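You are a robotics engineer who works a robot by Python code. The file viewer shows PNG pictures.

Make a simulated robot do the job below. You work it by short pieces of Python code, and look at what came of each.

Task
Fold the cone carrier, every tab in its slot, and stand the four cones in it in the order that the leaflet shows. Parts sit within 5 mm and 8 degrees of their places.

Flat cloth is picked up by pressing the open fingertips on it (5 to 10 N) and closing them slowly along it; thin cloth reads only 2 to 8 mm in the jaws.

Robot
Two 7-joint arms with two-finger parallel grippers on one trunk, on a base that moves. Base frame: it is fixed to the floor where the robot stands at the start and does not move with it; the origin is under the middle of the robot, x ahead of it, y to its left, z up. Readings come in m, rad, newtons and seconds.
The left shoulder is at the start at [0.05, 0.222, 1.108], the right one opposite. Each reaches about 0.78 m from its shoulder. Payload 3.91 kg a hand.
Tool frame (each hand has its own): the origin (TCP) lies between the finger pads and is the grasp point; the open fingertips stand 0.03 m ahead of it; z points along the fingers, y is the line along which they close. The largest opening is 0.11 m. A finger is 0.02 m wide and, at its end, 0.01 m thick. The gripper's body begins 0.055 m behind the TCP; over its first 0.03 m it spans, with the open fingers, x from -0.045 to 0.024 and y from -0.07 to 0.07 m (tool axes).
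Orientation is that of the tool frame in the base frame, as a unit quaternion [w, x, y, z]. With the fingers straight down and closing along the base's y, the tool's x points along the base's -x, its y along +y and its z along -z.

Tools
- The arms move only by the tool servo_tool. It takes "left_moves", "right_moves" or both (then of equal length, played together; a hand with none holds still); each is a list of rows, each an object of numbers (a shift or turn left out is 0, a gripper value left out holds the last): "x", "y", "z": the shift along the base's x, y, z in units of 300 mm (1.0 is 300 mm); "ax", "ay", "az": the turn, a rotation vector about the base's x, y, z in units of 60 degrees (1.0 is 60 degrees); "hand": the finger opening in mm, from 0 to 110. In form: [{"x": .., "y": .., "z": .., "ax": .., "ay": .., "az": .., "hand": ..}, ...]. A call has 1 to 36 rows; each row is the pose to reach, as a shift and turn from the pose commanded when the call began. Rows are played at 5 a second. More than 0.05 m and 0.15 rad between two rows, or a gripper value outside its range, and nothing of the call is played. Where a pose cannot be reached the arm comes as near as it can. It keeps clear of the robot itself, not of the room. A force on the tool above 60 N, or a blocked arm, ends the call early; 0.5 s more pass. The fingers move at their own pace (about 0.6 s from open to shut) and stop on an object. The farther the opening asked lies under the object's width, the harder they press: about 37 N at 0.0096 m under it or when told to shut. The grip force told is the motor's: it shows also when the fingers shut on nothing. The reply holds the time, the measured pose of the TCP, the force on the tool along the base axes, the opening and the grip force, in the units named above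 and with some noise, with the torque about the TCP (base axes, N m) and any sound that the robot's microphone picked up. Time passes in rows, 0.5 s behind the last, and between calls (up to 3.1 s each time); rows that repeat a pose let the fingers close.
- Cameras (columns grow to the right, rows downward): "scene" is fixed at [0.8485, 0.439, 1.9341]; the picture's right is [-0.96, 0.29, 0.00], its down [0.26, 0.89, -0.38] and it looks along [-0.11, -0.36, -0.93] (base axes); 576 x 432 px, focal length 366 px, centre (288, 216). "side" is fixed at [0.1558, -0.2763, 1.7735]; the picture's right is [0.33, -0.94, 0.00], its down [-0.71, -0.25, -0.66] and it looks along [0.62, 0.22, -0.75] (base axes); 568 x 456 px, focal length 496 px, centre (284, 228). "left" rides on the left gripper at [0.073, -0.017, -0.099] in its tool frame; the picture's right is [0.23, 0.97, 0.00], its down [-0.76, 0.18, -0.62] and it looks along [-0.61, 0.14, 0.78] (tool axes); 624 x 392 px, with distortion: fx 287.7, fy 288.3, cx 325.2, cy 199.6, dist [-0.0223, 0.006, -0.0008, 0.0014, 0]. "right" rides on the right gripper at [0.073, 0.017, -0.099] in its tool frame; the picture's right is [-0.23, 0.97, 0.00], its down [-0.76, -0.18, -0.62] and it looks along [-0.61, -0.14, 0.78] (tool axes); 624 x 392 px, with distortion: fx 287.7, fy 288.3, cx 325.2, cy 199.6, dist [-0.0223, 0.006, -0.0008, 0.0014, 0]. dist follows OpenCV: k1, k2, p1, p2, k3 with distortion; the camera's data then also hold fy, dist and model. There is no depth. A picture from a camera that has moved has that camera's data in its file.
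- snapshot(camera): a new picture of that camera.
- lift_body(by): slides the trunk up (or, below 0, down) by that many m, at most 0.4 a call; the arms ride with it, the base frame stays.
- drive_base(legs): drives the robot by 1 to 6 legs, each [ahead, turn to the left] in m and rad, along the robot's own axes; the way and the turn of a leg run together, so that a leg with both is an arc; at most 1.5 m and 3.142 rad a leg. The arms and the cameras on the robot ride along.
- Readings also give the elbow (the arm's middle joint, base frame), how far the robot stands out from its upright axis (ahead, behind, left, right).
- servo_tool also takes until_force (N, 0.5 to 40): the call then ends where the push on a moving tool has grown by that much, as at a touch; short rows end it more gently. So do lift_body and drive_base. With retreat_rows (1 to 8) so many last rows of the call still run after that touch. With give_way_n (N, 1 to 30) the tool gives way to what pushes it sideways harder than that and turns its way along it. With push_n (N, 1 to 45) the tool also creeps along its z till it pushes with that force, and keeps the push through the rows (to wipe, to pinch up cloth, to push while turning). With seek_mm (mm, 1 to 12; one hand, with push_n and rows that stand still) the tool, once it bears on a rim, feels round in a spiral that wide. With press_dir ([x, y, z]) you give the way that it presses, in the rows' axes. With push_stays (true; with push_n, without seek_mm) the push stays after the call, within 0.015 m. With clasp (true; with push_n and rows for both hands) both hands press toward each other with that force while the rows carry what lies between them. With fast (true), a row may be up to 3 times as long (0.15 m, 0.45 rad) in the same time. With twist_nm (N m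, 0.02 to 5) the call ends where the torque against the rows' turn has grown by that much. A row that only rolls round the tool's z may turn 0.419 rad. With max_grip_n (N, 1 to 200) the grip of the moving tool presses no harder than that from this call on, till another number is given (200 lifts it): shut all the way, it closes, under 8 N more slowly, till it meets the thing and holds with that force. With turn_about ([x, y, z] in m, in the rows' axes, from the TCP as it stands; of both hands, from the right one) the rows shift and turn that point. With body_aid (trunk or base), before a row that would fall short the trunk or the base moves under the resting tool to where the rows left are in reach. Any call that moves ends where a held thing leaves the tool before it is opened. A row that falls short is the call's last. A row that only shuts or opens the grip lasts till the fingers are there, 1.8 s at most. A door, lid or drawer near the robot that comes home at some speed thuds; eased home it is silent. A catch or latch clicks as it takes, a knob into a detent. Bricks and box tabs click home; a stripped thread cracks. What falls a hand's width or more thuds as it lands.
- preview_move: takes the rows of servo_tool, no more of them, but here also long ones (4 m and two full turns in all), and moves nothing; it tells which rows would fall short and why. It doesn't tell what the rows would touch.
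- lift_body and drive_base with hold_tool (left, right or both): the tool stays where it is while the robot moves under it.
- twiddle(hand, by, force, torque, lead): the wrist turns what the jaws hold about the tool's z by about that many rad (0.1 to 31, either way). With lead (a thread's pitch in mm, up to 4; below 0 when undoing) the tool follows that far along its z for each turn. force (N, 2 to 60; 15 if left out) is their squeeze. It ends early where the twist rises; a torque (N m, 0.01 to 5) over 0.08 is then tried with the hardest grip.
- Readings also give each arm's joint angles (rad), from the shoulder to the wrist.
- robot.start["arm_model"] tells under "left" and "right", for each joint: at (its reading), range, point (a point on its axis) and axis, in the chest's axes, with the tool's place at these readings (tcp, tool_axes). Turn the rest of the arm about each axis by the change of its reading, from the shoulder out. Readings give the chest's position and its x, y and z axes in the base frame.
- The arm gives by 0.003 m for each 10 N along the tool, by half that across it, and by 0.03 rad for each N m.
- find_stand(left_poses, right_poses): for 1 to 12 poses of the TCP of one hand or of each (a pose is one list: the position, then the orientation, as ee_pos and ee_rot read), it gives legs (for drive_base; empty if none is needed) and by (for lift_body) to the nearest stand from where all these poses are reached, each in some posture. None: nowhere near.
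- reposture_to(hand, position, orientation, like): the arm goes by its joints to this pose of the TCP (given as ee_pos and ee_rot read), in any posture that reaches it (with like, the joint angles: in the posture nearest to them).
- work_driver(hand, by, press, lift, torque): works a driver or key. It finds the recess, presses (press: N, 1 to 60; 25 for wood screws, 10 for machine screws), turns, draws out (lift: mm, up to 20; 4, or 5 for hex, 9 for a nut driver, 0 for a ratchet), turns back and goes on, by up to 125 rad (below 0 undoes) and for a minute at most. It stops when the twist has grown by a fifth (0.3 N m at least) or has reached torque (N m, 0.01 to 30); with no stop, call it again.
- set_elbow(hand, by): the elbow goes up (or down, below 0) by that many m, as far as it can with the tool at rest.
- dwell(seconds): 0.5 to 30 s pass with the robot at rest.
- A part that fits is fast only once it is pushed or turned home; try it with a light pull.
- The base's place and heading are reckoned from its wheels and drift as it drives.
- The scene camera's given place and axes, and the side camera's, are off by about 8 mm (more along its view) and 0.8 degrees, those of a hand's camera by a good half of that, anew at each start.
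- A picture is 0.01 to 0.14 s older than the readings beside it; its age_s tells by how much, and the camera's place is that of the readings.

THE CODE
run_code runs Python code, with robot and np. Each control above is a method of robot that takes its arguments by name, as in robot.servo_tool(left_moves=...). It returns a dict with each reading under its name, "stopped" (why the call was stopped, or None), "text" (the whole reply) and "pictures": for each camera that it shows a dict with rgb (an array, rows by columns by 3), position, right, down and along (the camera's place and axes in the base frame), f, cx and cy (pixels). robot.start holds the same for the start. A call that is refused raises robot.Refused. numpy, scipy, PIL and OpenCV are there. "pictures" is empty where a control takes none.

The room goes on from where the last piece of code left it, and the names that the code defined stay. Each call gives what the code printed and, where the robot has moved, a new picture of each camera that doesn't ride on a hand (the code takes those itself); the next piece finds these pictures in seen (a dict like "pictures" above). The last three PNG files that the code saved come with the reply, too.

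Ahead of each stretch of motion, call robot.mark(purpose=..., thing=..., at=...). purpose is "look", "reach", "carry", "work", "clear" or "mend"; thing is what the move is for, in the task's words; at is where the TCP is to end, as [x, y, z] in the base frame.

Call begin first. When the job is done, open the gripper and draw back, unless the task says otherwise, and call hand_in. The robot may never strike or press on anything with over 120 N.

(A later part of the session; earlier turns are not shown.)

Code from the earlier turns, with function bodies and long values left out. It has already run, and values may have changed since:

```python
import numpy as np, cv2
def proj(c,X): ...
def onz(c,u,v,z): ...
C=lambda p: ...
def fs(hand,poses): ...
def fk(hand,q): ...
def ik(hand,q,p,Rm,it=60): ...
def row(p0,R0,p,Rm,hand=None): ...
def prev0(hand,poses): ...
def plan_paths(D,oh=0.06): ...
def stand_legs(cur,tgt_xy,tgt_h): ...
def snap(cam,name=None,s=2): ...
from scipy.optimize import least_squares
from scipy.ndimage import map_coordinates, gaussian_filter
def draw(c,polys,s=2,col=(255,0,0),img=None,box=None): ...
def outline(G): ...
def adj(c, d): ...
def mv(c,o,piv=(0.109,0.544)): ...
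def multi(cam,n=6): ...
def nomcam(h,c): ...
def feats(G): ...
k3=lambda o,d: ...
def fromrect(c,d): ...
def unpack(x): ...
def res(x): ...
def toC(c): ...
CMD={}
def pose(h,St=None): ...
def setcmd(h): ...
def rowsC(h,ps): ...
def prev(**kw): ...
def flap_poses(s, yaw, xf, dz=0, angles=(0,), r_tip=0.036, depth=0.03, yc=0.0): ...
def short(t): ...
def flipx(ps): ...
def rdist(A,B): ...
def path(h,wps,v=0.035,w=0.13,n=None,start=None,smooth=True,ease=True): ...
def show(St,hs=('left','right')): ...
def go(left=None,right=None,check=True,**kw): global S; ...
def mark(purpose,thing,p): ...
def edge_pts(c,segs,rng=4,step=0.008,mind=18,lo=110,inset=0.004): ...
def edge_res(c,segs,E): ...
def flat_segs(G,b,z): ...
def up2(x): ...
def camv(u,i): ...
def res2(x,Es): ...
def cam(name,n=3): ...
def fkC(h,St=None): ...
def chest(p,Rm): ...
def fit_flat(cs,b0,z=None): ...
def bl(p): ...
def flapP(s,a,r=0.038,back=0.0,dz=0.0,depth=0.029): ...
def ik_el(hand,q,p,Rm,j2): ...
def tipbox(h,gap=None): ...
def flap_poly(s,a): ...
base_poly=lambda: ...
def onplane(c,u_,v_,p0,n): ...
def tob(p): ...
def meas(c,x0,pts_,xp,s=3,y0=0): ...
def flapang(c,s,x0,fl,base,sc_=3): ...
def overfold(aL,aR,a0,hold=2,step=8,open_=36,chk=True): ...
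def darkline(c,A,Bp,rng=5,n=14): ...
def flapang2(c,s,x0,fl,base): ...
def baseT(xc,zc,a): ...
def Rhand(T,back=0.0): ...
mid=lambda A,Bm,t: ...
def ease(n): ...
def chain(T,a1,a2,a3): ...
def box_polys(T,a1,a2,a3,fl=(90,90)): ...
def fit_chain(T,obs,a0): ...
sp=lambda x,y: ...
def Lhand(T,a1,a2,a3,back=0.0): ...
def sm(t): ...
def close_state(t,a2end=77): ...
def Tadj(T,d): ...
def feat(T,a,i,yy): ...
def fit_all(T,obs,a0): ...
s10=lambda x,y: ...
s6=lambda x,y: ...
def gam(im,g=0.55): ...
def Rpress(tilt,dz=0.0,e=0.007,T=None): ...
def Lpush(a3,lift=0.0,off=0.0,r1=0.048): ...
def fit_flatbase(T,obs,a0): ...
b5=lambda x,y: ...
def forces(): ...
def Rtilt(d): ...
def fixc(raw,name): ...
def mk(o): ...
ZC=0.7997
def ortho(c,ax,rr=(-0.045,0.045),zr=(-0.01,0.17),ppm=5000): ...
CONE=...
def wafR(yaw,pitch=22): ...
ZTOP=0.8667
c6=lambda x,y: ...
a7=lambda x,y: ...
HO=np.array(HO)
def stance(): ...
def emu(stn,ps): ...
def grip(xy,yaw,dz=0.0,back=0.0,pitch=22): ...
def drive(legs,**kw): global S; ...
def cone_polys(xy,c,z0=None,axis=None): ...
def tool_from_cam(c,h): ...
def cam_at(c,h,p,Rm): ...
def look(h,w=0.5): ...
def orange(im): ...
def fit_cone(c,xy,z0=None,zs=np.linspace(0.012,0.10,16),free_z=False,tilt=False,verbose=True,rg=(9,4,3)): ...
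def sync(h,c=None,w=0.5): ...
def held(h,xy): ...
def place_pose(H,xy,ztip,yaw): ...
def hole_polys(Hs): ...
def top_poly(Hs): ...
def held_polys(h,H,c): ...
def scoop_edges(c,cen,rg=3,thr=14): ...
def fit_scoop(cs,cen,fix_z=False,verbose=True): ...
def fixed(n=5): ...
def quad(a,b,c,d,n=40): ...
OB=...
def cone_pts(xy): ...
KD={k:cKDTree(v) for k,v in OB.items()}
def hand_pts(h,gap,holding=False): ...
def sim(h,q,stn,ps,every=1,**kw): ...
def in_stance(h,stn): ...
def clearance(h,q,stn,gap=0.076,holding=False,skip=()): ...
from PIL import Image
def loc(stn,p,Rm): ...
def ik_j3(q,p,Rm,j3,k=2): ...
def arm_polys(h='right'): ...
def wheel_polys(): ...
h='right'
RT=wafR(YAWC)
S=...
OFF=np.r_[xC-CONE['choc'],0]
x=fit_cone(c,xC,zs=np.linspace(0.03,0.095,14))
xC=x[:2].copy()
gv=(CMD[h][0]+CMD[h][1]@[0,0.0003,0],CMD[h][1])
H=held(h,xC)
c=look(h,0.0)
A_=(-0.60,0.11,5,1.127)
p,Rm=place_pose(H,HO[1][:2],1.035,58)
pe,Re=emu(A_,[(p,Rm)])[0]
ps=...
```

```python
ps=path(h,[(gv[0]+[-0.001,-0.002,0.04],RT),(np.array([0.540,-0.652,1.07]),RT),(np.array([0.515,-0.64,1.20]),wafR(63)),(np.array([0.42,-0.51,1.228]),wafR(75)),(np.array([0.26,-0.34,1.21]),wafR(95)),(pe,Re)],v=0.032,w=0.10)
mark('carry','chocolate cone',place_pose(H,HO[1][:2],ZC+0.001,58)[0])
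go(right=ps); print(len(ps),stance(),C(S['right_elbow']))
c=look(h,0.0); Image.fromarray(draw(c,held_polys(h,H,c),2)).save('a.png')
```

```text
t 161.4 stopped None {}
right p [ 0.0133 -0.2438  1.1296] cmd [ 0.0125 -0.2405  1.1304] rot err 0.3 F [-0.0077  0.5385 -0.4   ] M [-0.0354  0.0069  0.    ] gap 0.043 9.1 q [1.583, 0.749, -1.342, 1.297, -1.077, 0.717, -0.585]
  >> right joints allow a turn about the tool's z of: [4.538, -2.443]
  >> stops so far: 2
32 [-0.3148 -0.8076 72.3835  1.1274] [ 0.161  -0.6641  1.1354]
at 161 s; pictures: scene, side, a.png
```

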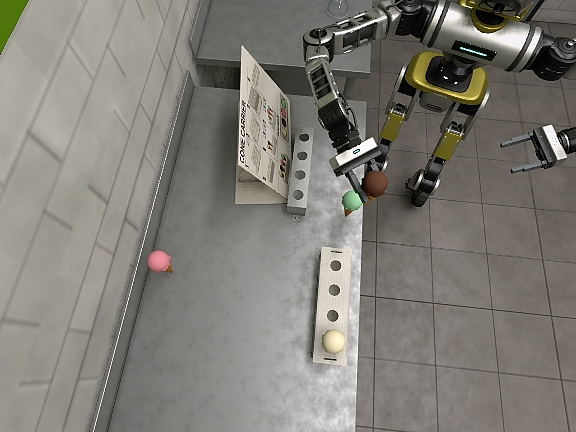

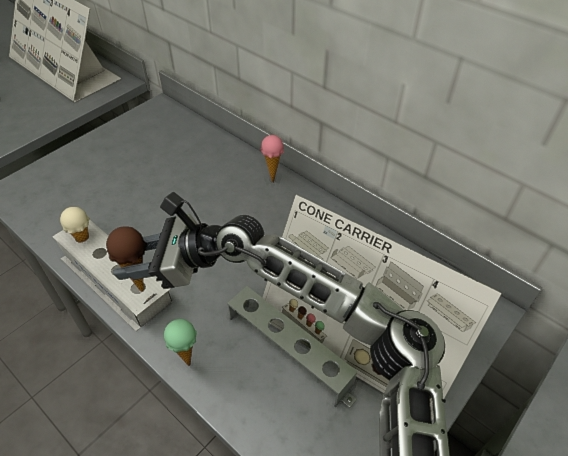

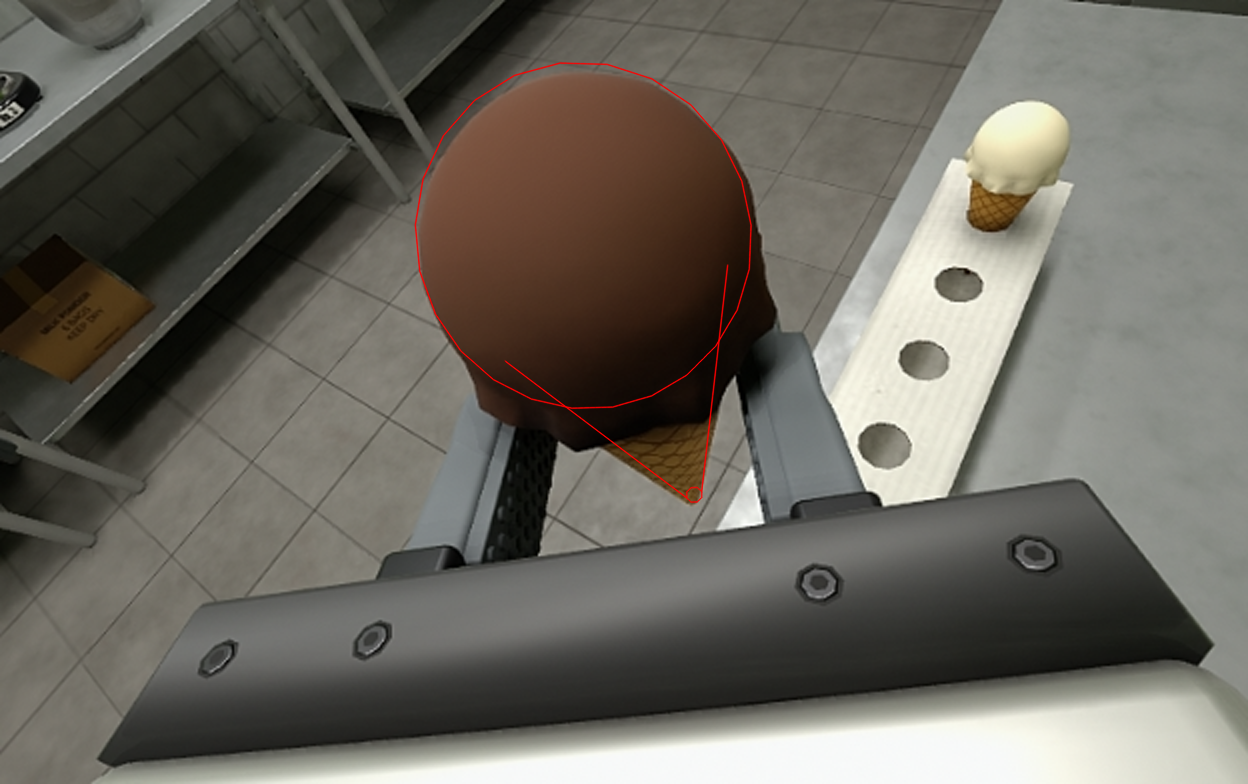

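```python
mark('carry','chocolate cone',place_pose(H,HO[1][:2],ZC+0.001,58)[0])
drive([[0,np.radians(18.0)],[0.40,np.radians(22.0)],[0.565,0],[0,np.radians(-107.0)]])
CMD[h]=pose(h); c=look(h); Image.fromarray(draw(c,held_polys(h,H,c),2)).save('a.png')
F2=fixed(); p,Rm=CMD[h]; cen=p+Rm@(H[0]+0.130*H[1]); print('model scoop',cen); s_=fit_scoop(F2,cen); print('true-odo',s_-cen)
Image.fromarray(np.hstack([draw(f,held_polys(h,H,f),3,box=(int(u)-80,int(v)-80,int(u)+80,int(v)+80)) for f in F2 for u,v in [np.clip(proj(f,cen)[0],80,350)]])).save('b.png')
```

```text
t 172.1 stopped None {}
left p [-0.3113  0.3343  1.0057] cmd [-0.3116  0.3289  1.0057] rot err 0.1 F [-0.7  0.9  0.7] M [-0.0038  0.0092  0.    ] gap 0.0758 0.1 q [1.536, 1.925, -1.775, 2.45, -0.672, 0.534, -1.216]
right p [ 0.0439 -0.0115  1.1283] cmd [ 0.0455 -0.0165  1.1304] rot err 0.2 F [ 0.5615 -0.3077 -0.5   ] M [-0.03  0.02 -0.01] gap 0.043 8.9 q [1.585, 0.749, -1.342, 1.299, -1.08, 0.721, -0.574]
  >> stops so far: 2
stance [-0.6018  0.0866  3.9596  1.1266] elbows [-0.6725  0.5942  1.1256] [-0.2972 -0.3015  1.1353]
model scoop [ 0.0507 -0.0013  1.1635]
scoop [ 0.0457 -0.0052  1.1694  0.0275] [19, 16] 0.75
true-odo [-0.005  -0.0039  0.0059]
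at 172 s; pictures: scene, side, a.png, b.png
```

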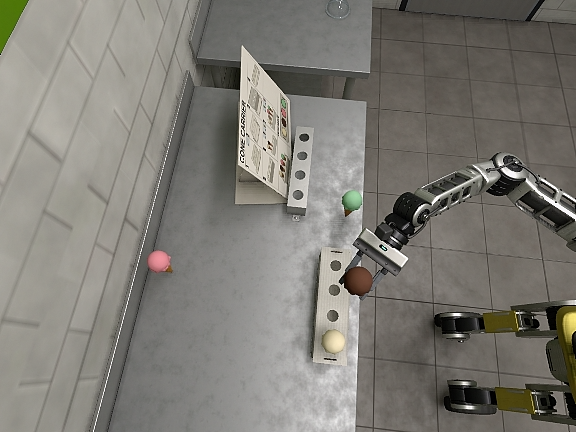

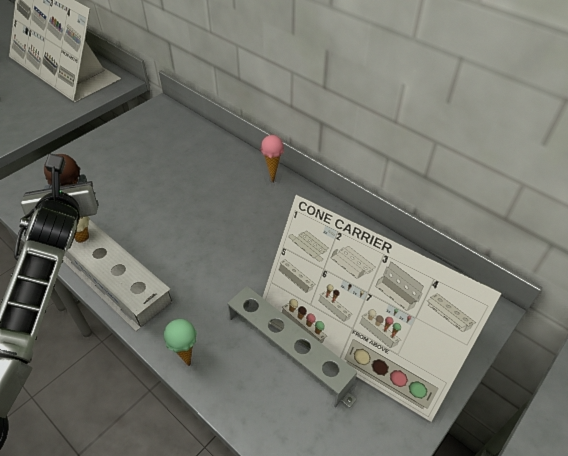

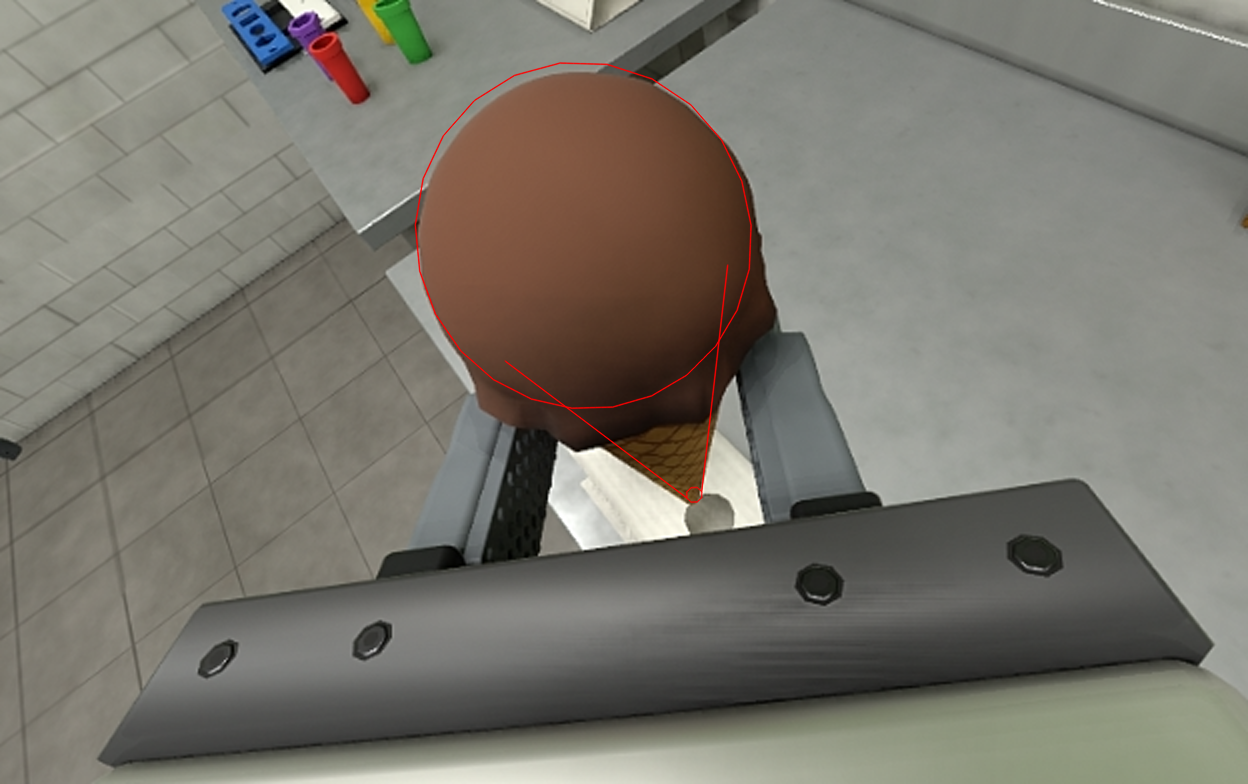

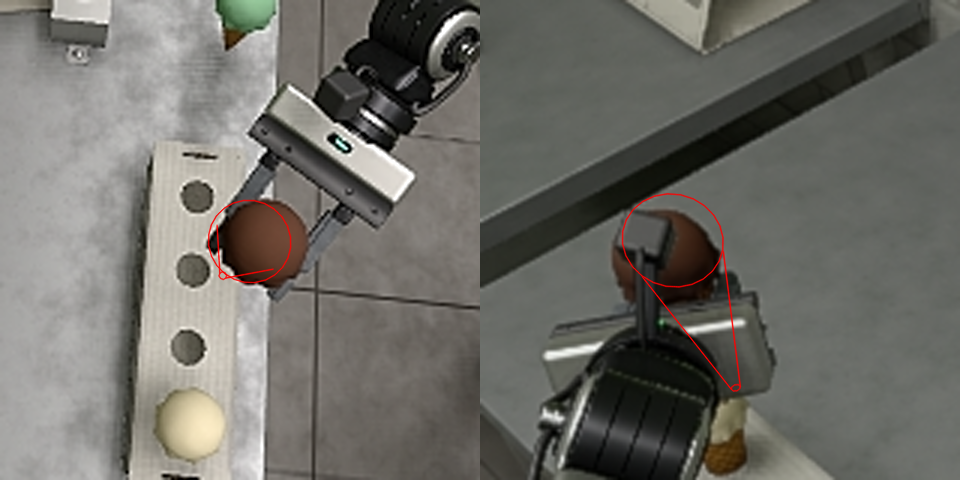

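```python
s_=fit_scoop(F2[:1],cen+[-0.010,0,0],fix_z=True); print('true-odo',s_-cen)
def fit_hole(c,xy,z=ZTOP,r=0.016,rg=(8,4,2.5),mask=None,verbose=True):
    g=c['rgb'].astype(float).mean(2); og=orange(c['rgb']); x=np.array(xy[:2],float)
    for r_ in rg:
        M=[]
        for a in np.linspace(0,2*np.pi,48,endpoint=False):
            e=np.array([np.cos(a),np.sin(a),0]); P0=np.r_[x,z]+r*e; uv,u2=proj(c,[P0,P0+0.001*np.cross([0,0,1],e)]); d=(u2-uv)/np.linalg.norm(u2-uv); n=np.array([-d[1],d[0]]); n=n if n@(uv-proj(c,np.r_[x,z])[0])>0 else -n
            t=np.arange(-r_-2,r_+2.01,.25); co=[uv[1]+t*n[1]-.5,uv[0]+t*n[0]-.5]; pr=map_coordinates(g,co,order=1); po=map_coordinates(og,co,order=1)
            gr=pr[6:]-pr[:-6]; j=np.argmax(gr)
            if gr[j]<15 or j<2 or j>len(gr)-3 or pr[j+6]<0.8*np.percentile(g,97) or po[max(0,j-2):j+8].max()>0.15 or pr[j]<70: continue
            wv=np.clip(gr[max(0,j-5):j+6]-0.4*gr[j],0,None); M.append(onz(c,*(uv+n*(wv@t[3:-3][max(0,j-5):j+6])/wv.sum()),z)[:2])
        M=np.array(M); s=least_squares(lambda y:np.linalg.norm(M-y,axis=1)-r,x,loss='soft_l1',f_scale=0.0003); x=s.x
    if verbose: print('hole',x,len(M),'med',np.median(np.abs(s.fun)).round(4))
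    return x,M
g0=onz(c,709/2,515/2,ZTOP); print(g0)
xh,M=fit_hole(c,g0); print('true-odo',HO[1][:2]-xh)
circ=lambda xy,r=0.016,z=ZTOP:[np.array([xy[0]+r*np.cos(a),xy[1]+r*np.sin(a),z]) for a in np.linspace(0,2*np.pi,25)]
Image.fromarray(draw(c,[circ(xh)]+[[np.r_[m,ZTOP]] for m in M],8,box=(300,200,420,290))).save('a.png')
```

```text
scoop [ 0.0381 -0.004   1.1635  0.0275] [26] 0.23
true-odo [-0.0126 -0.0027  0.    ]
[0.0677 0.0418 0.8667]
hole [0.0672 0.0407] 28 med 0.0003
true-odo [-0.011  -0.0044]
at 172 s; pictures: a.png
```

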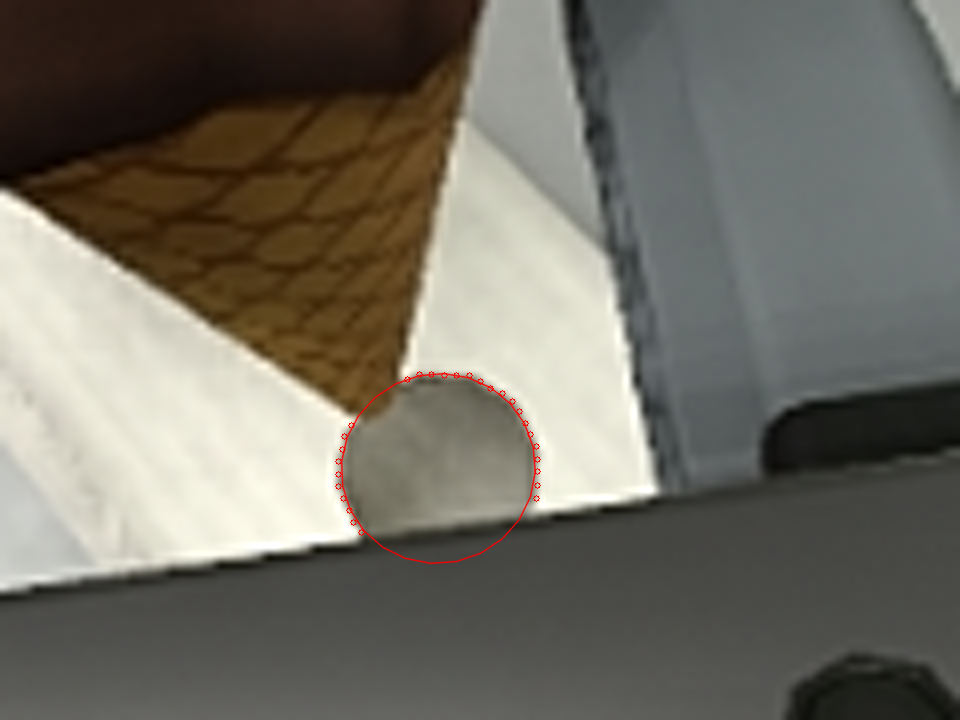

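```python
tg=np.array([0.0679,0.0400]); YP=57
a=place_pose(H,tg+[-0.001,-0.004],0.945,YP); b=place_pose(H,tg,ZTOP+0.012,YP); d=place_pose(H,tg,ZC+0.031,YP)
ps=path(h,[a,b,d],v=0.024,w=0.10)
mark('carry','chocolate cone',place_pose(H,tg,ZC+0.001,YP)[0])
go(right=ps); print(len(ps),stance(),C(S['right_elbow']))
def check(i,tg,H):
    global c,F2
    c=look(h); p,Rm=CMD[h]; tip=p+Rm@H[0]; ax=Rm@H[1]; cen=tip+0.130*ax; rim=tip+ax*(ZTOP-tip[2])/ax[2]
    print('model tip',tip,'axis',ax,'at rim',rim)
    try: xh,M=fit_hole(c,tg,rg=(6,4,3)); print('hand cam: move by',xh-rim[:2])
    except Exception as e: xh,M=tg,[]; print('no hole fit',e)
    F2=fixed(); g=np.r_[HO[i][:2],cen[2]]; s_=fit_scoop(F2[:1],g,fix_z=True); print('scene: move by',HO[i][:2]-s_[:2])
    s2=fit_scoop(F2,s_); print('both: move by',HO[i][:2]-s2[:2],'dz',s2[2]-cen[2])
    Image.fromarray(draw(c,held_polys(h,H,c)+[circ(xh)]+[[np.r_[m,ZTOP]] for m in M],4,box=(200,120,460,300))).save('a.png')
    Image.fromarray(np.hstack([draw(f,cone_polys(s2,f,s2[2]-0.131)+hole_polys(HO),4,box=(int(u)-60,int(v)-60,int(u)+60,int(v)+60)) for f in F2 for u,v in [np.clip(proj(f,cen-[0,0,.03])[0],60,370)]])).save('b.png')
    return xh,s_,s2
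r_=check(1,tg,H)
```

```text
t 174.5 stopped None {}
right p [0.0629 0.0299 0.9247] cmd [0.0611 0.0297 0.926 ] rot err 0.2 F [-0.2923 -0.3384 -1.5   ] M [0.0054 0.0131 0.02  ] gap 0.043 9.4 q [1.148, 0.56, -1.243, 1.107, -1.042, 0.513, -0.984]
  >> right joints allow a turn about the tool's z of: [5.236, -2.094]
  >> stops so far: 2
10 [-0.6019  0.0868  4.0031  1.1266] [-0.2828 -0.2572  1.0255]
model tip [0.0682 0.04   0.8302] axis [ 0.001  -0.0004  1.    ] at rim [0.0682 0.04   0.8667]
hole [0.0665 0.0403] 8 med 0.0001
hand cam: move by [-0.0018  0.0003]
scoop [0.0571 0.0355 0.9602 0.0275] [25] 0.16
scene: move by [-0.001   0.0009]
scoop [0.0578 0.0352 0.9595 0.0275] [25, 27] 0.13
both: move by [-0.0016  0.0012] dz -0.0007857214793954848
at 174 s; pictures: scene, side, a.png, b.png
```

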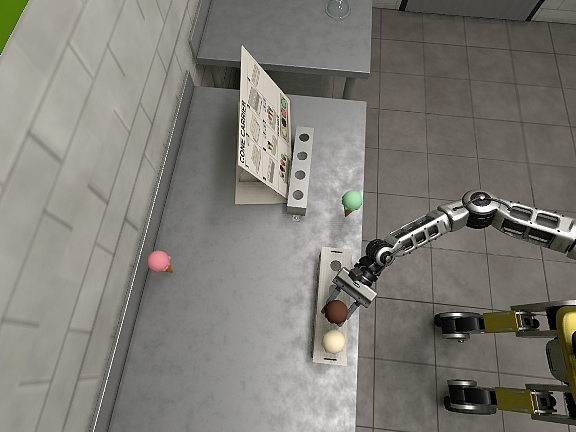

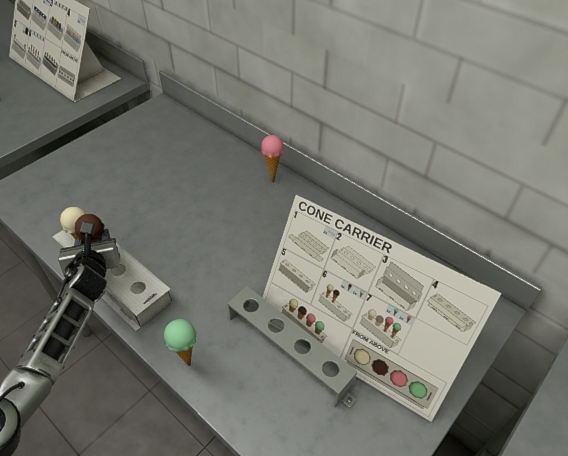

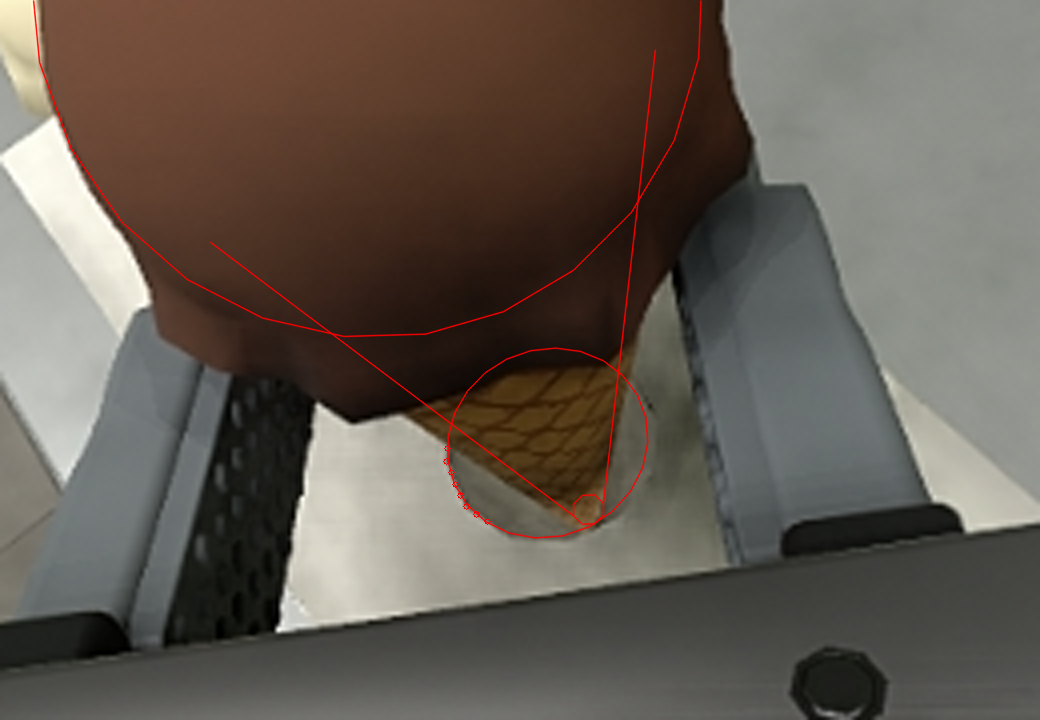

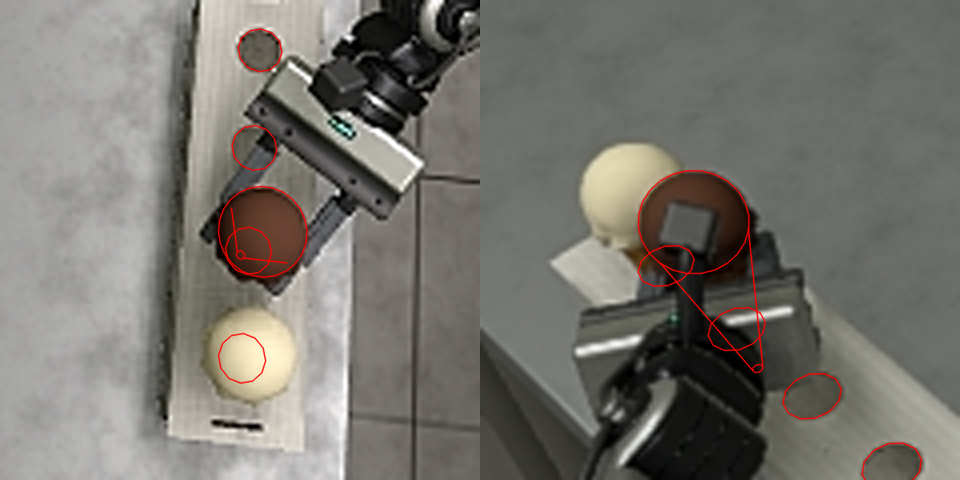

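```python
p,Rm=CMD[h]; dxy=np.array([-0.0014,0.0007,0]); dz=(ZC+0.0008)-(p+Rm@H[0])[2]+0.0004; print(dz)
ps=[(p+dxy*f+[0,0,dz*s],Rm) for f,s in ((0.6,0.15),(1,0.4),(1,0.63),(1,0.8),(1,0.92),(1,1.0))]
mark('carry','chocolate cone',ps[-1][0])
go(right=ps,until_force=2.5); forces()
r_=check(1,tg+dxy[:2],H)
```

```text
-0.029336272884040237
t 176.1 stopped None {}
right p [0.0593 0.0313 0.8965] cmd [0.0601 0.0304 0.8962] rot err 0.1 F [-0.0539 -0.1308  1.8   ] M [0.0069 0.0354 0.    ] gap 0.043 8.7 q [1.082, 0.531, -1.203, 1.061, -1.021, 0.51, -1.075]
  >> right joints allow a turn about the tool's z of: [5.236, -1.92]
  >> stops so far: 2
left mean F [ 0.5769 -0.0846 -0.2   ] M [0.0315 0.0023 0.    ] [-0.3117  0.3346  1.0058]
right mean F [-0.0539 -0.1308  1.8   ] M [0.0069 0.0354 0.    ] [0.0593 0.0313 0.8965]
model tip [0.0665 0.041  0.8012] axis [ 0.0009 -0.0012  1.    ] at rim [0.0665 0.041  0.8667]
no hole fit operands could not be broadcast together with shapes (0,) (2,) 
scoop [0.0548 0.0362 0.9312 0.0275] [24] 0.21
scene: move by [0.0014 0.0001]
scoop [0.0554 0.036  0.932  0.0275] [27, 22] 0.25
both: move by [0.0008 0.0003] dz 0.0007936278629666615
at 176 s; pictures: scene, side, a.png, b.png
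```

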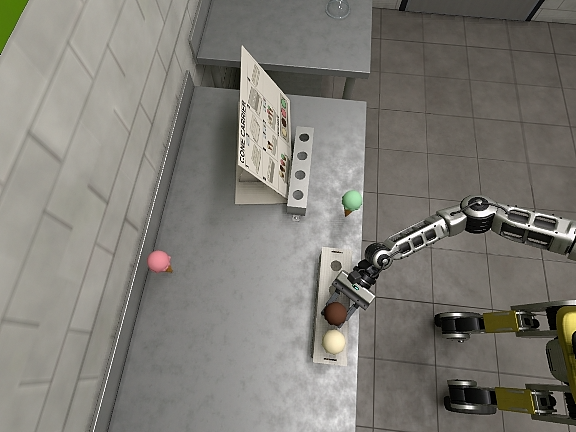

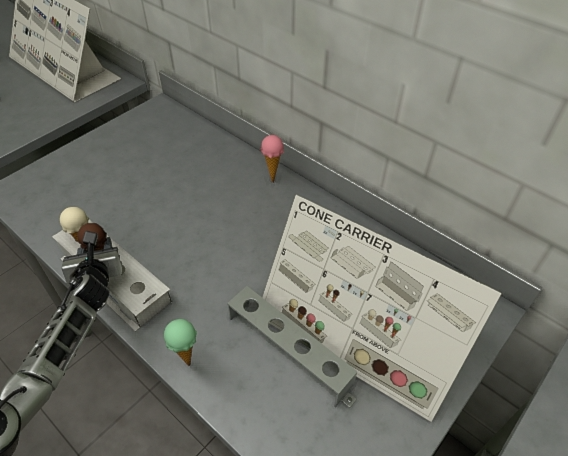

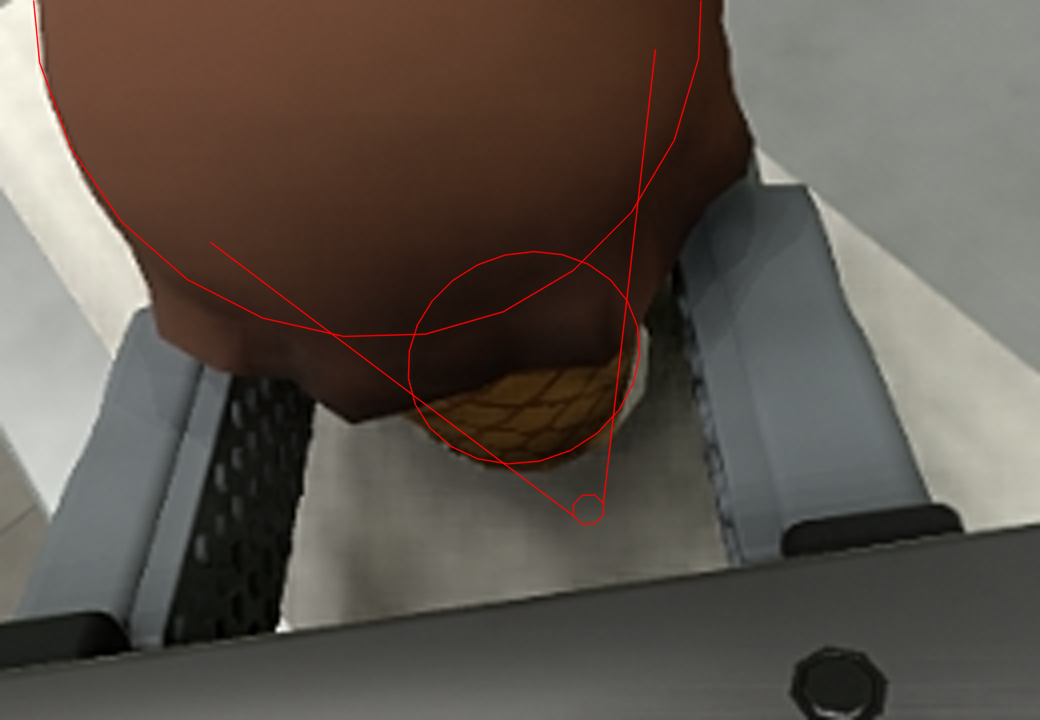

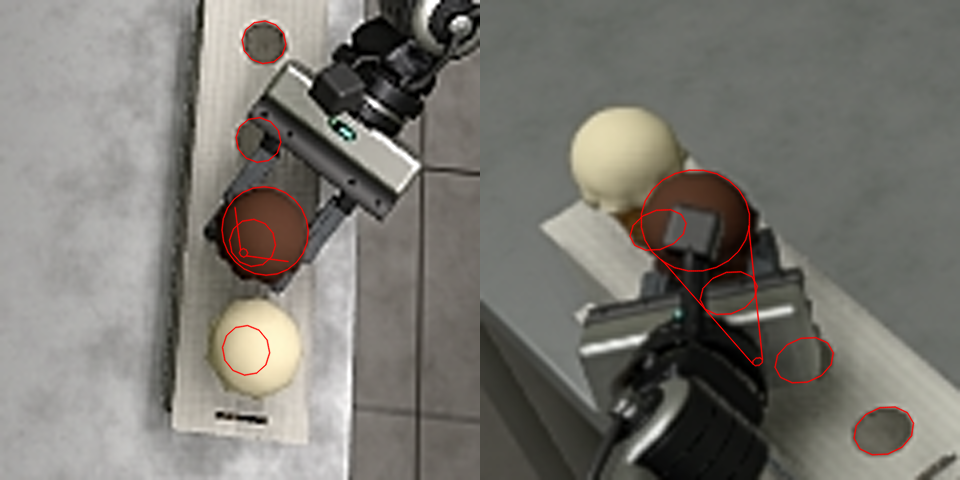

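```python
p,Rm=CMD[h]; TO=np.array([-0.011,-0.004,0])   # true - odometry
ps=[(p,Rm,68)]+path(h,[(p-Rm[:,2]*0.03,Rm,70),(p-Rm[:,2]*0.062+[0,0,0.004],Rm,72),(np.array([0.02,-0.055,0.99]),wafR(54),74),(np.array([0.005,-0.16,1.07]),wafR(45),76)],v=0.026,w=0.10)
ps=[ps[0]]+[(a,b,max(g,68)) for a,b,g in ps[1:]]
print(len(ps),prev(right=ps))
OB['choc']=OB['van']+[0,-0.072,0]
from scipy.spatial import cKDTree
KD['choc']=cKDTree(OB['choc'])
sim(h,S['right_joint angles'],stance()+np.r_[TO[:2],0,0],[(a+TO,b) for a,b,_ in ps],2,gap=0.07,skip=('box',))
mark('clear','chocolate cone',ps[-1][0])
go(right=ps); print(stance(),C(S['right_elbow']))
F2=fixed()
for i in (0,1): fit_scoop(F2,np.r_[HO[i][:2],0.9307]); print(HO[i])
c=look(h); Image.fromarray(draw(c,hole_polys(HO-TO),2)).save('a.png')
```

```text
13 every row is in reach
0 [0.049 0.027 0.897] q [ 1.08  0.53 -1.2   1.06 -1.03  0.51 -1.07] e 0.000 el [-0.3  -0.25  1.01] hand-choc 9 hand-van 19 wrist-choc 47
2 [ 0.03  -0.002  0.911] q [ 1.08  0.67 -1.21  1.22 -1.04  0.5  -1.01] e 0.000 el [-0.32 -0.29  1.02] hand-choc 7 hand-van 45 wrist-choc 84
4 [ 0.014 -0.034  0.942] q [ 1.11  0.81 -1.22  1.37 -1.05  0.5  -0.91] e 0.000 el [-0.33 -0.32  1.04] hand-choc 31 hand-van 81 fore-mint 103
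6 [ 0.009 -0.057  0.987] q [ 1.2   0.9  -1.24  1.46 -1.1   0.52 -0.77] e 0.000 el [-0.34 -0.34  1.06] hand-choc 61 hand-mint 101 hand-van 113
8 [ 0.004 -0.089  1.022] q [ 1.27  1.   -1.25  1.53 -1.13  0.54 -0.66] e 0.000 el [-0.36 -0.36  1.08] hand-choc 100 hand-mint 106 wrist-mint 127
10 [-0.002 -0.129  1.052] q [ 1.31  1.1  -1.22  1.56 -1.13  0.59 -0.61] e 0.000 el [-0.38 -0.38  1.09] hand-mint 109 wrist-mint 137 hand-choc 144
12 [-0.006 -0.164  1.07 ] q [ 1.32  1.17 -1.19  1.56 -1.11  0.63 -0.61] e 0.000 el [-0.4  -0.39  1.1 ] hand-mint 112 wrist-mint 145 hand-choc 179
t 179.3 stopped None {}
right p [ 0.0039 -0.1602  1.0704] cmd [ 0.005 -0.16   1.07 ] rot err 0.3 F [-0.1692  0.1462 -0.6   ] M [ 0.0131 -0.0054  0.03  ] gap 0.0756 0.1 q [1.372, 1.173, -1.258, 1.566, -1.075, 0.616, -0.621]
  >> right joints allow a turn about the tool's z of: [4.363, -2.443]
  >> stops so far: 2
[-0.602   0.0867  4.0031  1.1264] [-0.3884 -0.3929  1.1077]
scoop [0.0569 0.1087 0.9305 0.0275] [26, 27] 0.1
[0.0563 0.1076 0.8667]
scoop [0.0581 0.0334 0.9313 0.0276] [27, 25] 0.2
[0.0562 0.0364 0.8667]
at 179 s; pictures: scene, side, a.png
```

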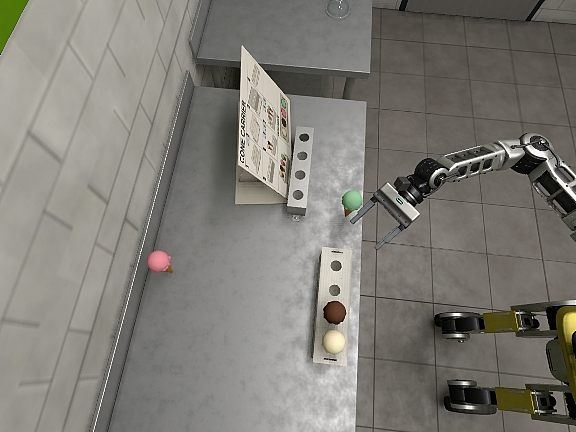

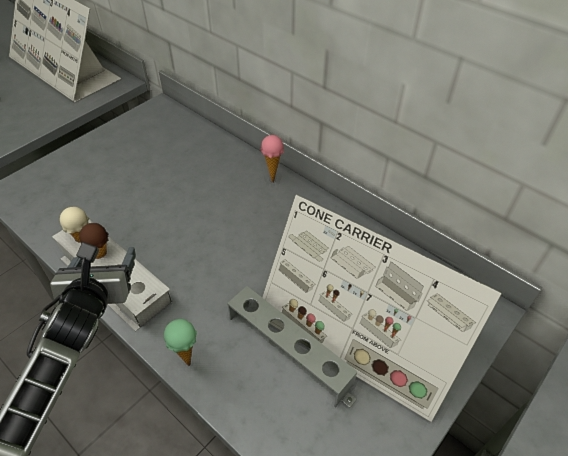

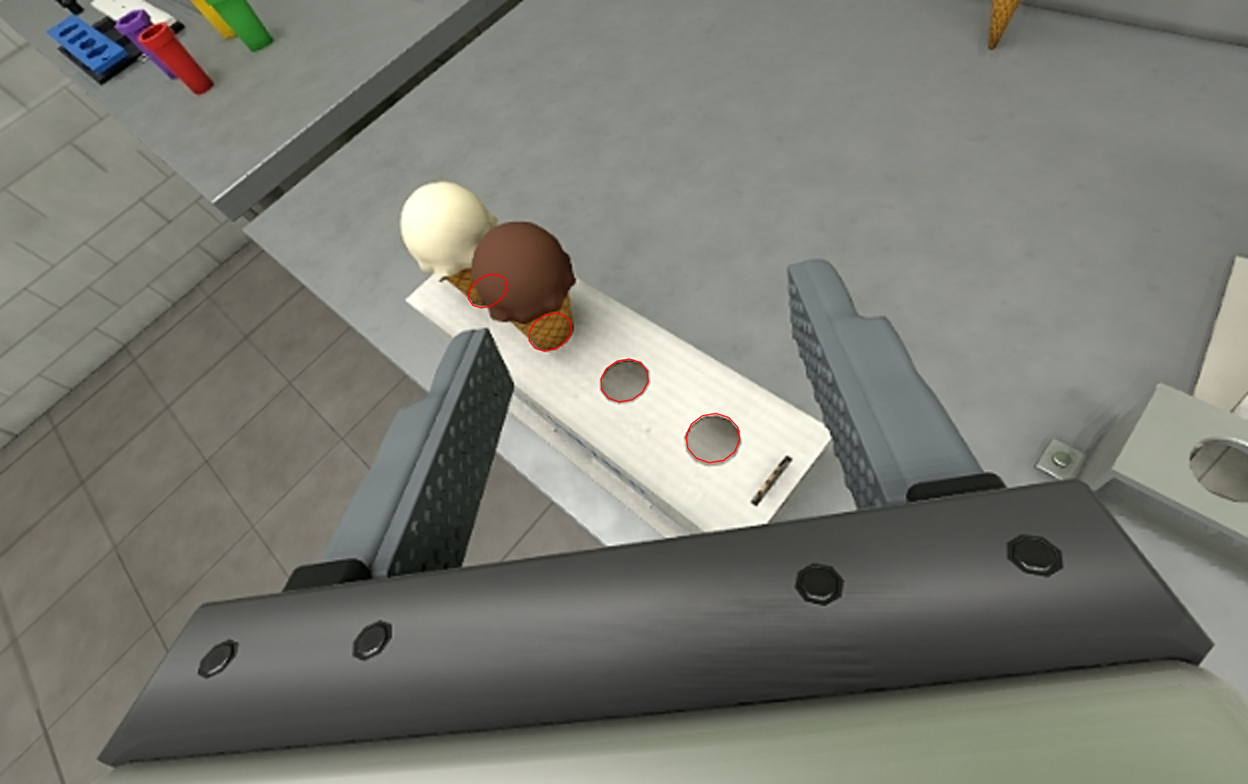

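```python
for B_,yw in (((-0.27,0.17,24,1.127),25),((-0.275,0.15,28,1.127),25),((-0.28,0.13,28,1.127),30)):
    print('stance',B_,yw)
    for nm,(p,Rm) in (('pre',grip(CONE['str'],yw,back=0.06)),('grip',grip(CONE['str'],yw))):
        for j3 in (-1.1,-1.4,-1.78):
            q,e=ik_j3([1.2,1.1,j3,1.0,-0.6,0.5,-1.3],*loc(B_,p,Rm),j3,2)
            c_,el=clearance('right',q,B_,gap=0.07,skip=('strw',))
            print(' ',nm,q.round(2),'e%.4f'%e,el.round(2),c_)
    st=in_stance(h,B_); pre=grip(CONE['str'],yw,back=0.055)
    ps=path(h,[(pre[0]-pre[1][:,2]*0.06+[0,0.02,0.03],wafR(yw+6)),pre,grip(CONE['str'],yw)],start=st)
    print(st[0],prev(right=emu(B_,ps)))
```

```text
stance (-0.27, 0.17, 24, 1.127) 25
  pre [ 0.88  1.25 -1.1   1.2  -1.09  0.16 -0.63] e0.0000 [ 0.06 -0.23  1.06] upper-mint 65 fore-mint 77 hand-wall 84
  pre [ 1.09  1.27 -1.4   1.2  -0.67  0.11 -0.96] e0.0000 [ 0.07 -0.23  1.08] upper-mint 82 hand-wall 84 fore-mint 94
  pre [ 1.36  1.27 -1.78  1.2   0.29  0.09 -1.81] e0.0000 [ 0.07 -0.22  1.1 ] hand-wall 84 fore-leaf 95 upper-mint 103
  grip [ 0.99  0.99 -1.1   0.82 -0.85  0.27 -1.  ] e0.0000 [ 0.1  -0.17  1.04] hand-wall 33 wrist-top 93 upper-mint 95
  grip [ 1.13  1.02 -1.4   0.82 -0.4   0.22 -1.27] e0.0000 [ 0.11 -0.17  1.06] hand-wall 33 wrist-top 93 upper-mint 108
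  grip [ 1.31  1.01 -1.78  0.82  0.27  0.22 -1.73] e0.0000 [ 0.12 -0.17  1.08] hand-wall 33 wrist-top 93 fore-leaf 118
[0.384  0.1455 1.0709] every row is in reach
stance (-0.275, 0.15, 28, 1.127) 25
  pre [ 0.82  1.33 -1.1   1.27 -1.22  0.1  -0.45] e0.0000 [ 0.07 -0.24  1.07] upper-mint 72 fore-mint 84 hand-wall 84
  pre [ 1.05  1.35 -1.4   1.27 -0.71  0.05 -0.88] e0.0000 [ 0.07 -0.24  1.09] hand-wall 84 upper-mint 86 fore-leaf 92
  pre [ 1.35  1.35 -1.78  1.27  0.77  0.05 -2.27] e0.0000 [ 0.08 -0.24  1.1 ] hand-wall 84 fore-leaf 93 upper-mint 104
  grip [ 0.94  1.08 -1.1   0.91 -0.87  0.21 -0.91] e0.0000 [ 0.11 -0.19  1.04] hand-wall 33 upper-mint 89 wrist-top 93
  grip [ 1.09  1.11 -1.4   0.91 -0.37  0.16 -1.27] e0.0000 [ 0.11 -0.19  1.06] hand-wall 33 wrist-top 93 upper-mint 104
  grip [ 1.3   1.1  -1.78  0.91  0.43  0.16 -1.88] e0.0000 [ 0.12 -0.18  1.08] hand-wall 33 wrist-top 93 fore-leaf 112
[0.3792 0.1711 1.0709] every row is in reach
stance (-0.28, 0.13, 28, 1.127) 30
  pre [ 0.86  1.28 -1.1   1.18 -0.74  0.2  -0.98] e0.0000 [ 0.07 -0.25  1.07] upper-mint 64 fore-leaf 73 fore-mint 76
  pre [ 1.08  1.3  -1.4   1.18 -0.35  0.17 -1.28] e0.0000 [ 0.08 -0.25  1.08] fore-leaf 74 hand-wall 79 upper-mint 80
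  pre [ 1.35  1.3  -1.78  1.18  0.23  0.16 -1.76] e0.0000 [ 0.08 -0.25  1.1 ] fore-leaf 74 hand-wall 79 wrist-leaf 87
  grip [ 0.98  1.02 -1.1   0.81 -0.7   0.32 -1.15] e0.0000 [ 0.11 -0.19  1.04] hand-wall 31 upper-mint 87 wrist-top 93
  grip [ 1.12  1.04 -1.4   0.81 -0.3   0.28 -1.38] e0.0000 [ 0.12 -0.19  1.06] hand-wall 31 wrist-top 93 fore-leaf 99
  grip [ 1.3   1.04 -1.78  0.81  0.26  0.28 -1.73] e0.0000 [ 0.13 -0.19  1.08] hand-wall 31 wrist-top 93 fore-leaf 100
[0.3742 0.1511 1.0709] every row is in reach
at 179 s; pictures: scene, side
```

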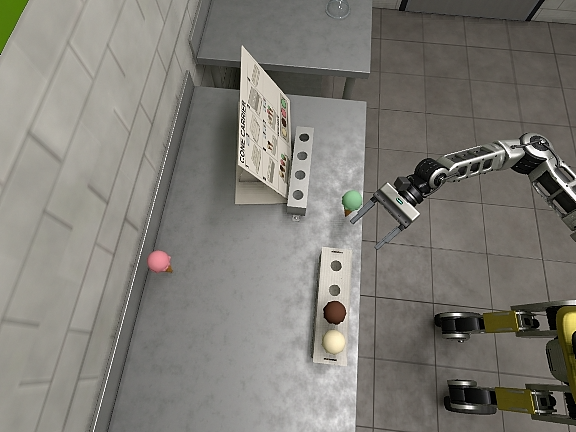

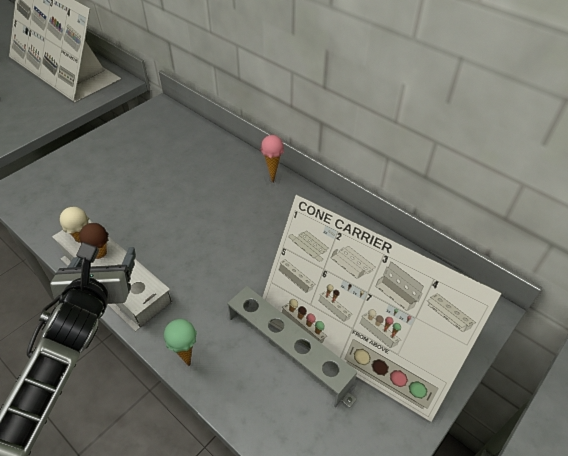

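```python
YS=27
mark('reach','strawberry cone',grip(CONE['str'],YS)[0])
drive([[0.35,np.radians(23.0)]])
CMD[h]=pose(h); c=look(h); Image.fromarray(draw(c,cone_polys(np.array(CONE['str'])-TO[:2],c),2)).save('a.png')
F2=fixed()
Image.fromarray(draw(F2[0],[[p+TO for p in pl] for pl in arm_polys()],3,box=(130,180,480,432))).save('b.png')
```

```text
t 181.8 stopped None {}
left p [-0.0972  0.5175  1.0056] cmd [-0.0956  0.513   1.0057] rot err 0.2 F [ 0.5769 -0.0846  0.8   ] M [-0.0223  0.0015 -0.02  ] gap 0.0758 0.2 q [1.536, 1.925, -1.775, 2.45, -0.67, 0.534, -1.216]
right p [0.3837 0.1819 1.0701] cmd [0.3834 0.1823 1.0703] rot err 0.3 F [ 0.5077 -0.4385 -0.3   ] M [ 0.0038 -0.0092  0.01  ] gap 0.0756 0.1 q [1.372, 1.173, -1.258, 1.564, -1.075, 0.616, -0.621]
  >> stops so far: 2
stance [-0.2713  0.1765 26.6373  1.1281] elbows [-0.5299  0.6153  1.1282] [ 0.1103 -0.18    1.1063]
at 182 s; pictures: scene, side, a.png, b.png
```

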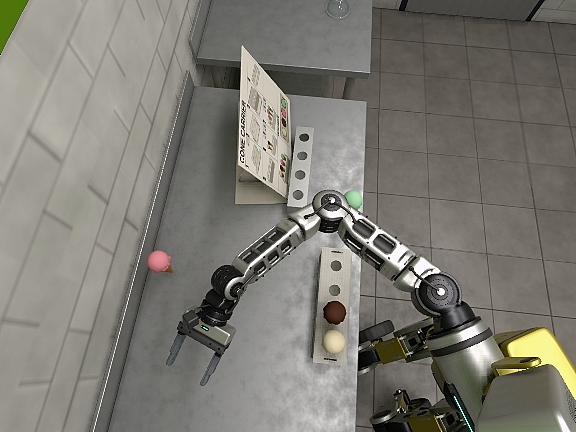

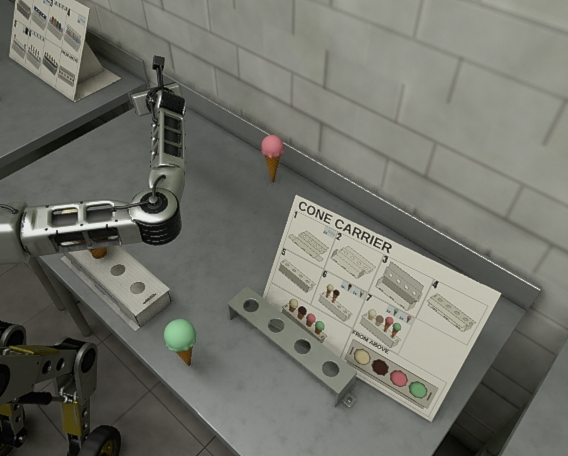

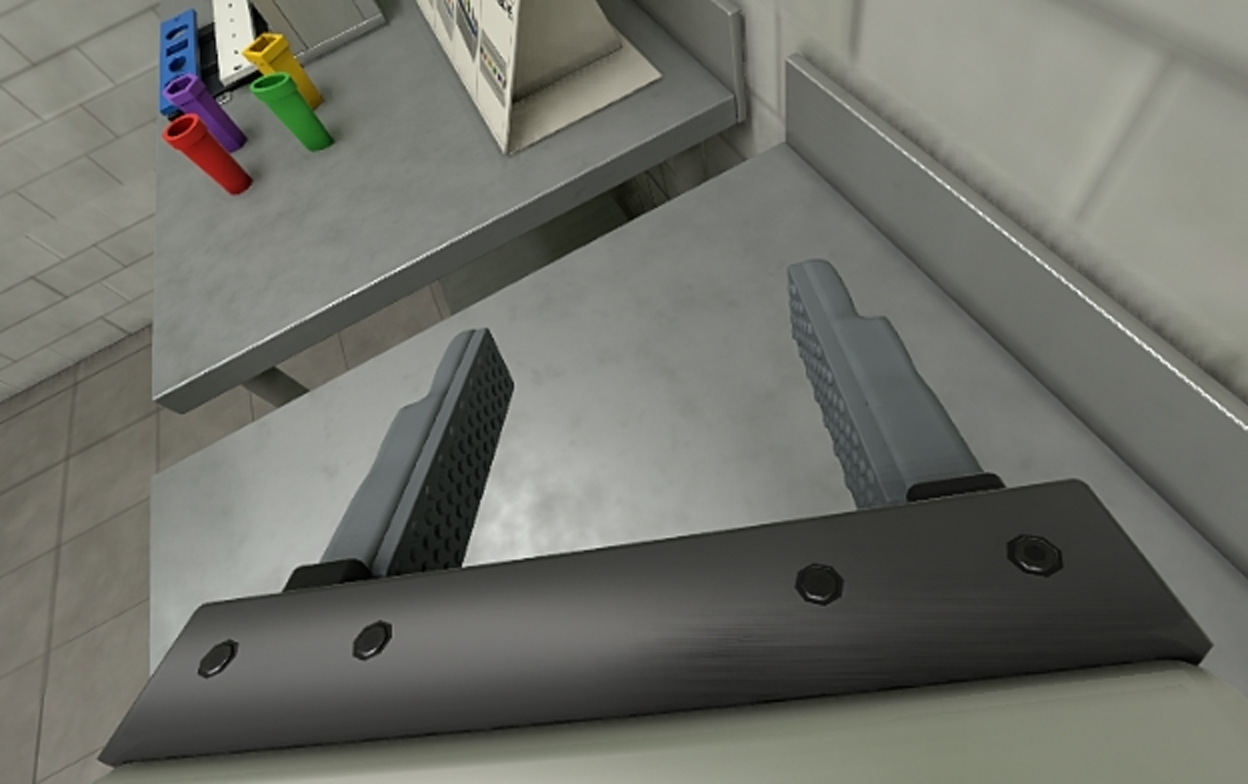

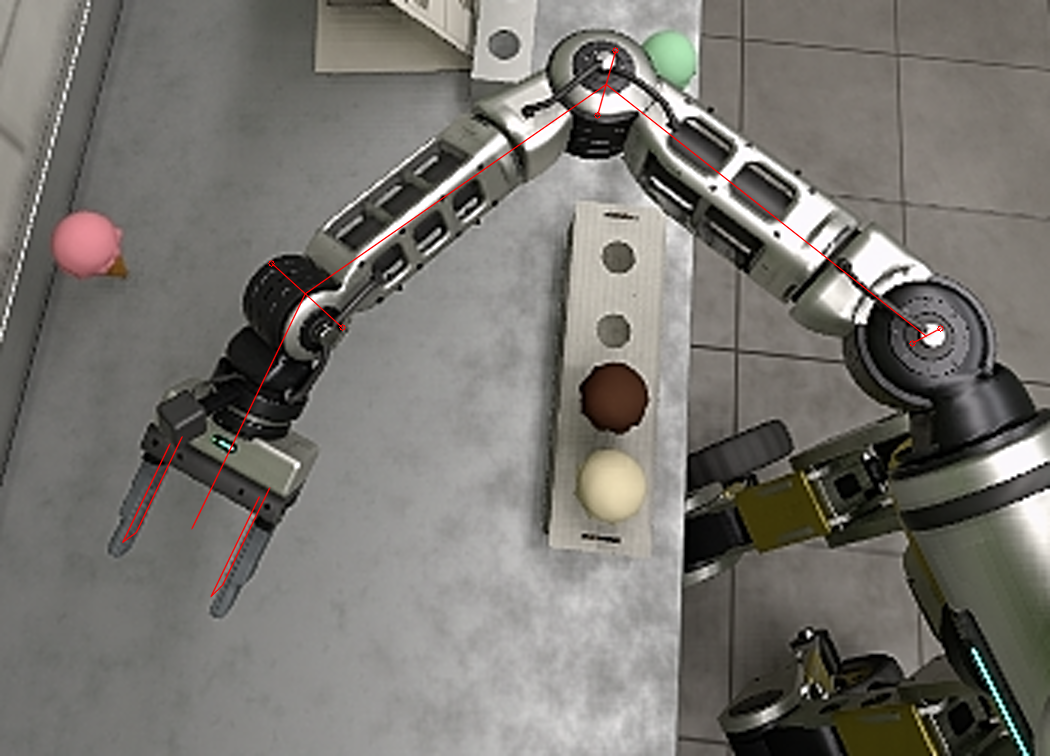

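```python
TO=np.array([-0.006,0.009,0]); xS=np.array(CONE['str'])-TO[:2]
pre=grip(xS,YS,back=0.065)
ps=path(h,[(np.array([0.462,-0.03,1.005]),wafR(37),76),pre+(76,)],v=0.03,w=0.10)
print(len(ps),prev(right=ps+path(h,[grip(xS,YS)],start=pre)))
sim(h,S['right_joint angles'],stance()+np.r_[TO[:2],0,0],[(a+TO,b) for a,b,_ in ps],2,gap=0.076)
```

```text
13 every row is in reach
0 [0.382 0.175 1.07 ] q [ 1.36  1.2  -1.25  1.56 -1.07  0.61 -0.63] e 0.000 el [ 0.1  -0.18  1.11] upper-mint 137 upper-choc 147 fore-mint 149
2 [0.403 0.115 1.062] q [ 1.31  1.31 -1.23  1.55 -1.05  0.57 -0.64] e 0.000 el [ 0.08 -0.2   1.11] upper-mint 121 fore-mint 133 upper-choc 157
4 [0.423 0.061 1.047] q [ 1.25  1.39 -1.23  1.52 -1.02  0.51 -0.66] e 0.000 el [ 0.06 -0.22  1.11] upper-mint 113 fore-mint 125 hand-strw 131
6 [0.441 0.014 1.025] q [ 1.19  1.43 -1.24  1.47 -0.99  0.42 -0.69] e 0.000 el [ 0.05 -0.23  1.11] hand-strw 79 upper-mint 108 fore-mint 120
8 [ 0.459 -0.028  1.   ] q [ 1.12  1.44 -1.25  1.39 -0.94  0.33 -0.72] e 0.000 el [ 0.05 -0.23  1.11] hand-strw 39 upper-mint 104 hand-wall 111
10 [ 0.476 -0.063  0.959] q [ 0.97  1.4  -1.18  1.27 -0.71  0.26 -0.96] e 0.000 el [ 0.05 -0.22  1.1 ] hand-strw 21 upper-mint 94 hand-wall 96
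12 [ 0.488 -0.085  0.92 ] q [ 0.81  1.33 -1.06  1.15 -0.53  0.23 -1.17] e 0.000 el [ 0.06 -0.21  1.07] hand-strw 25 upper-mint 80 hand-wall 85
at 182 s; pictures: scene, side
```

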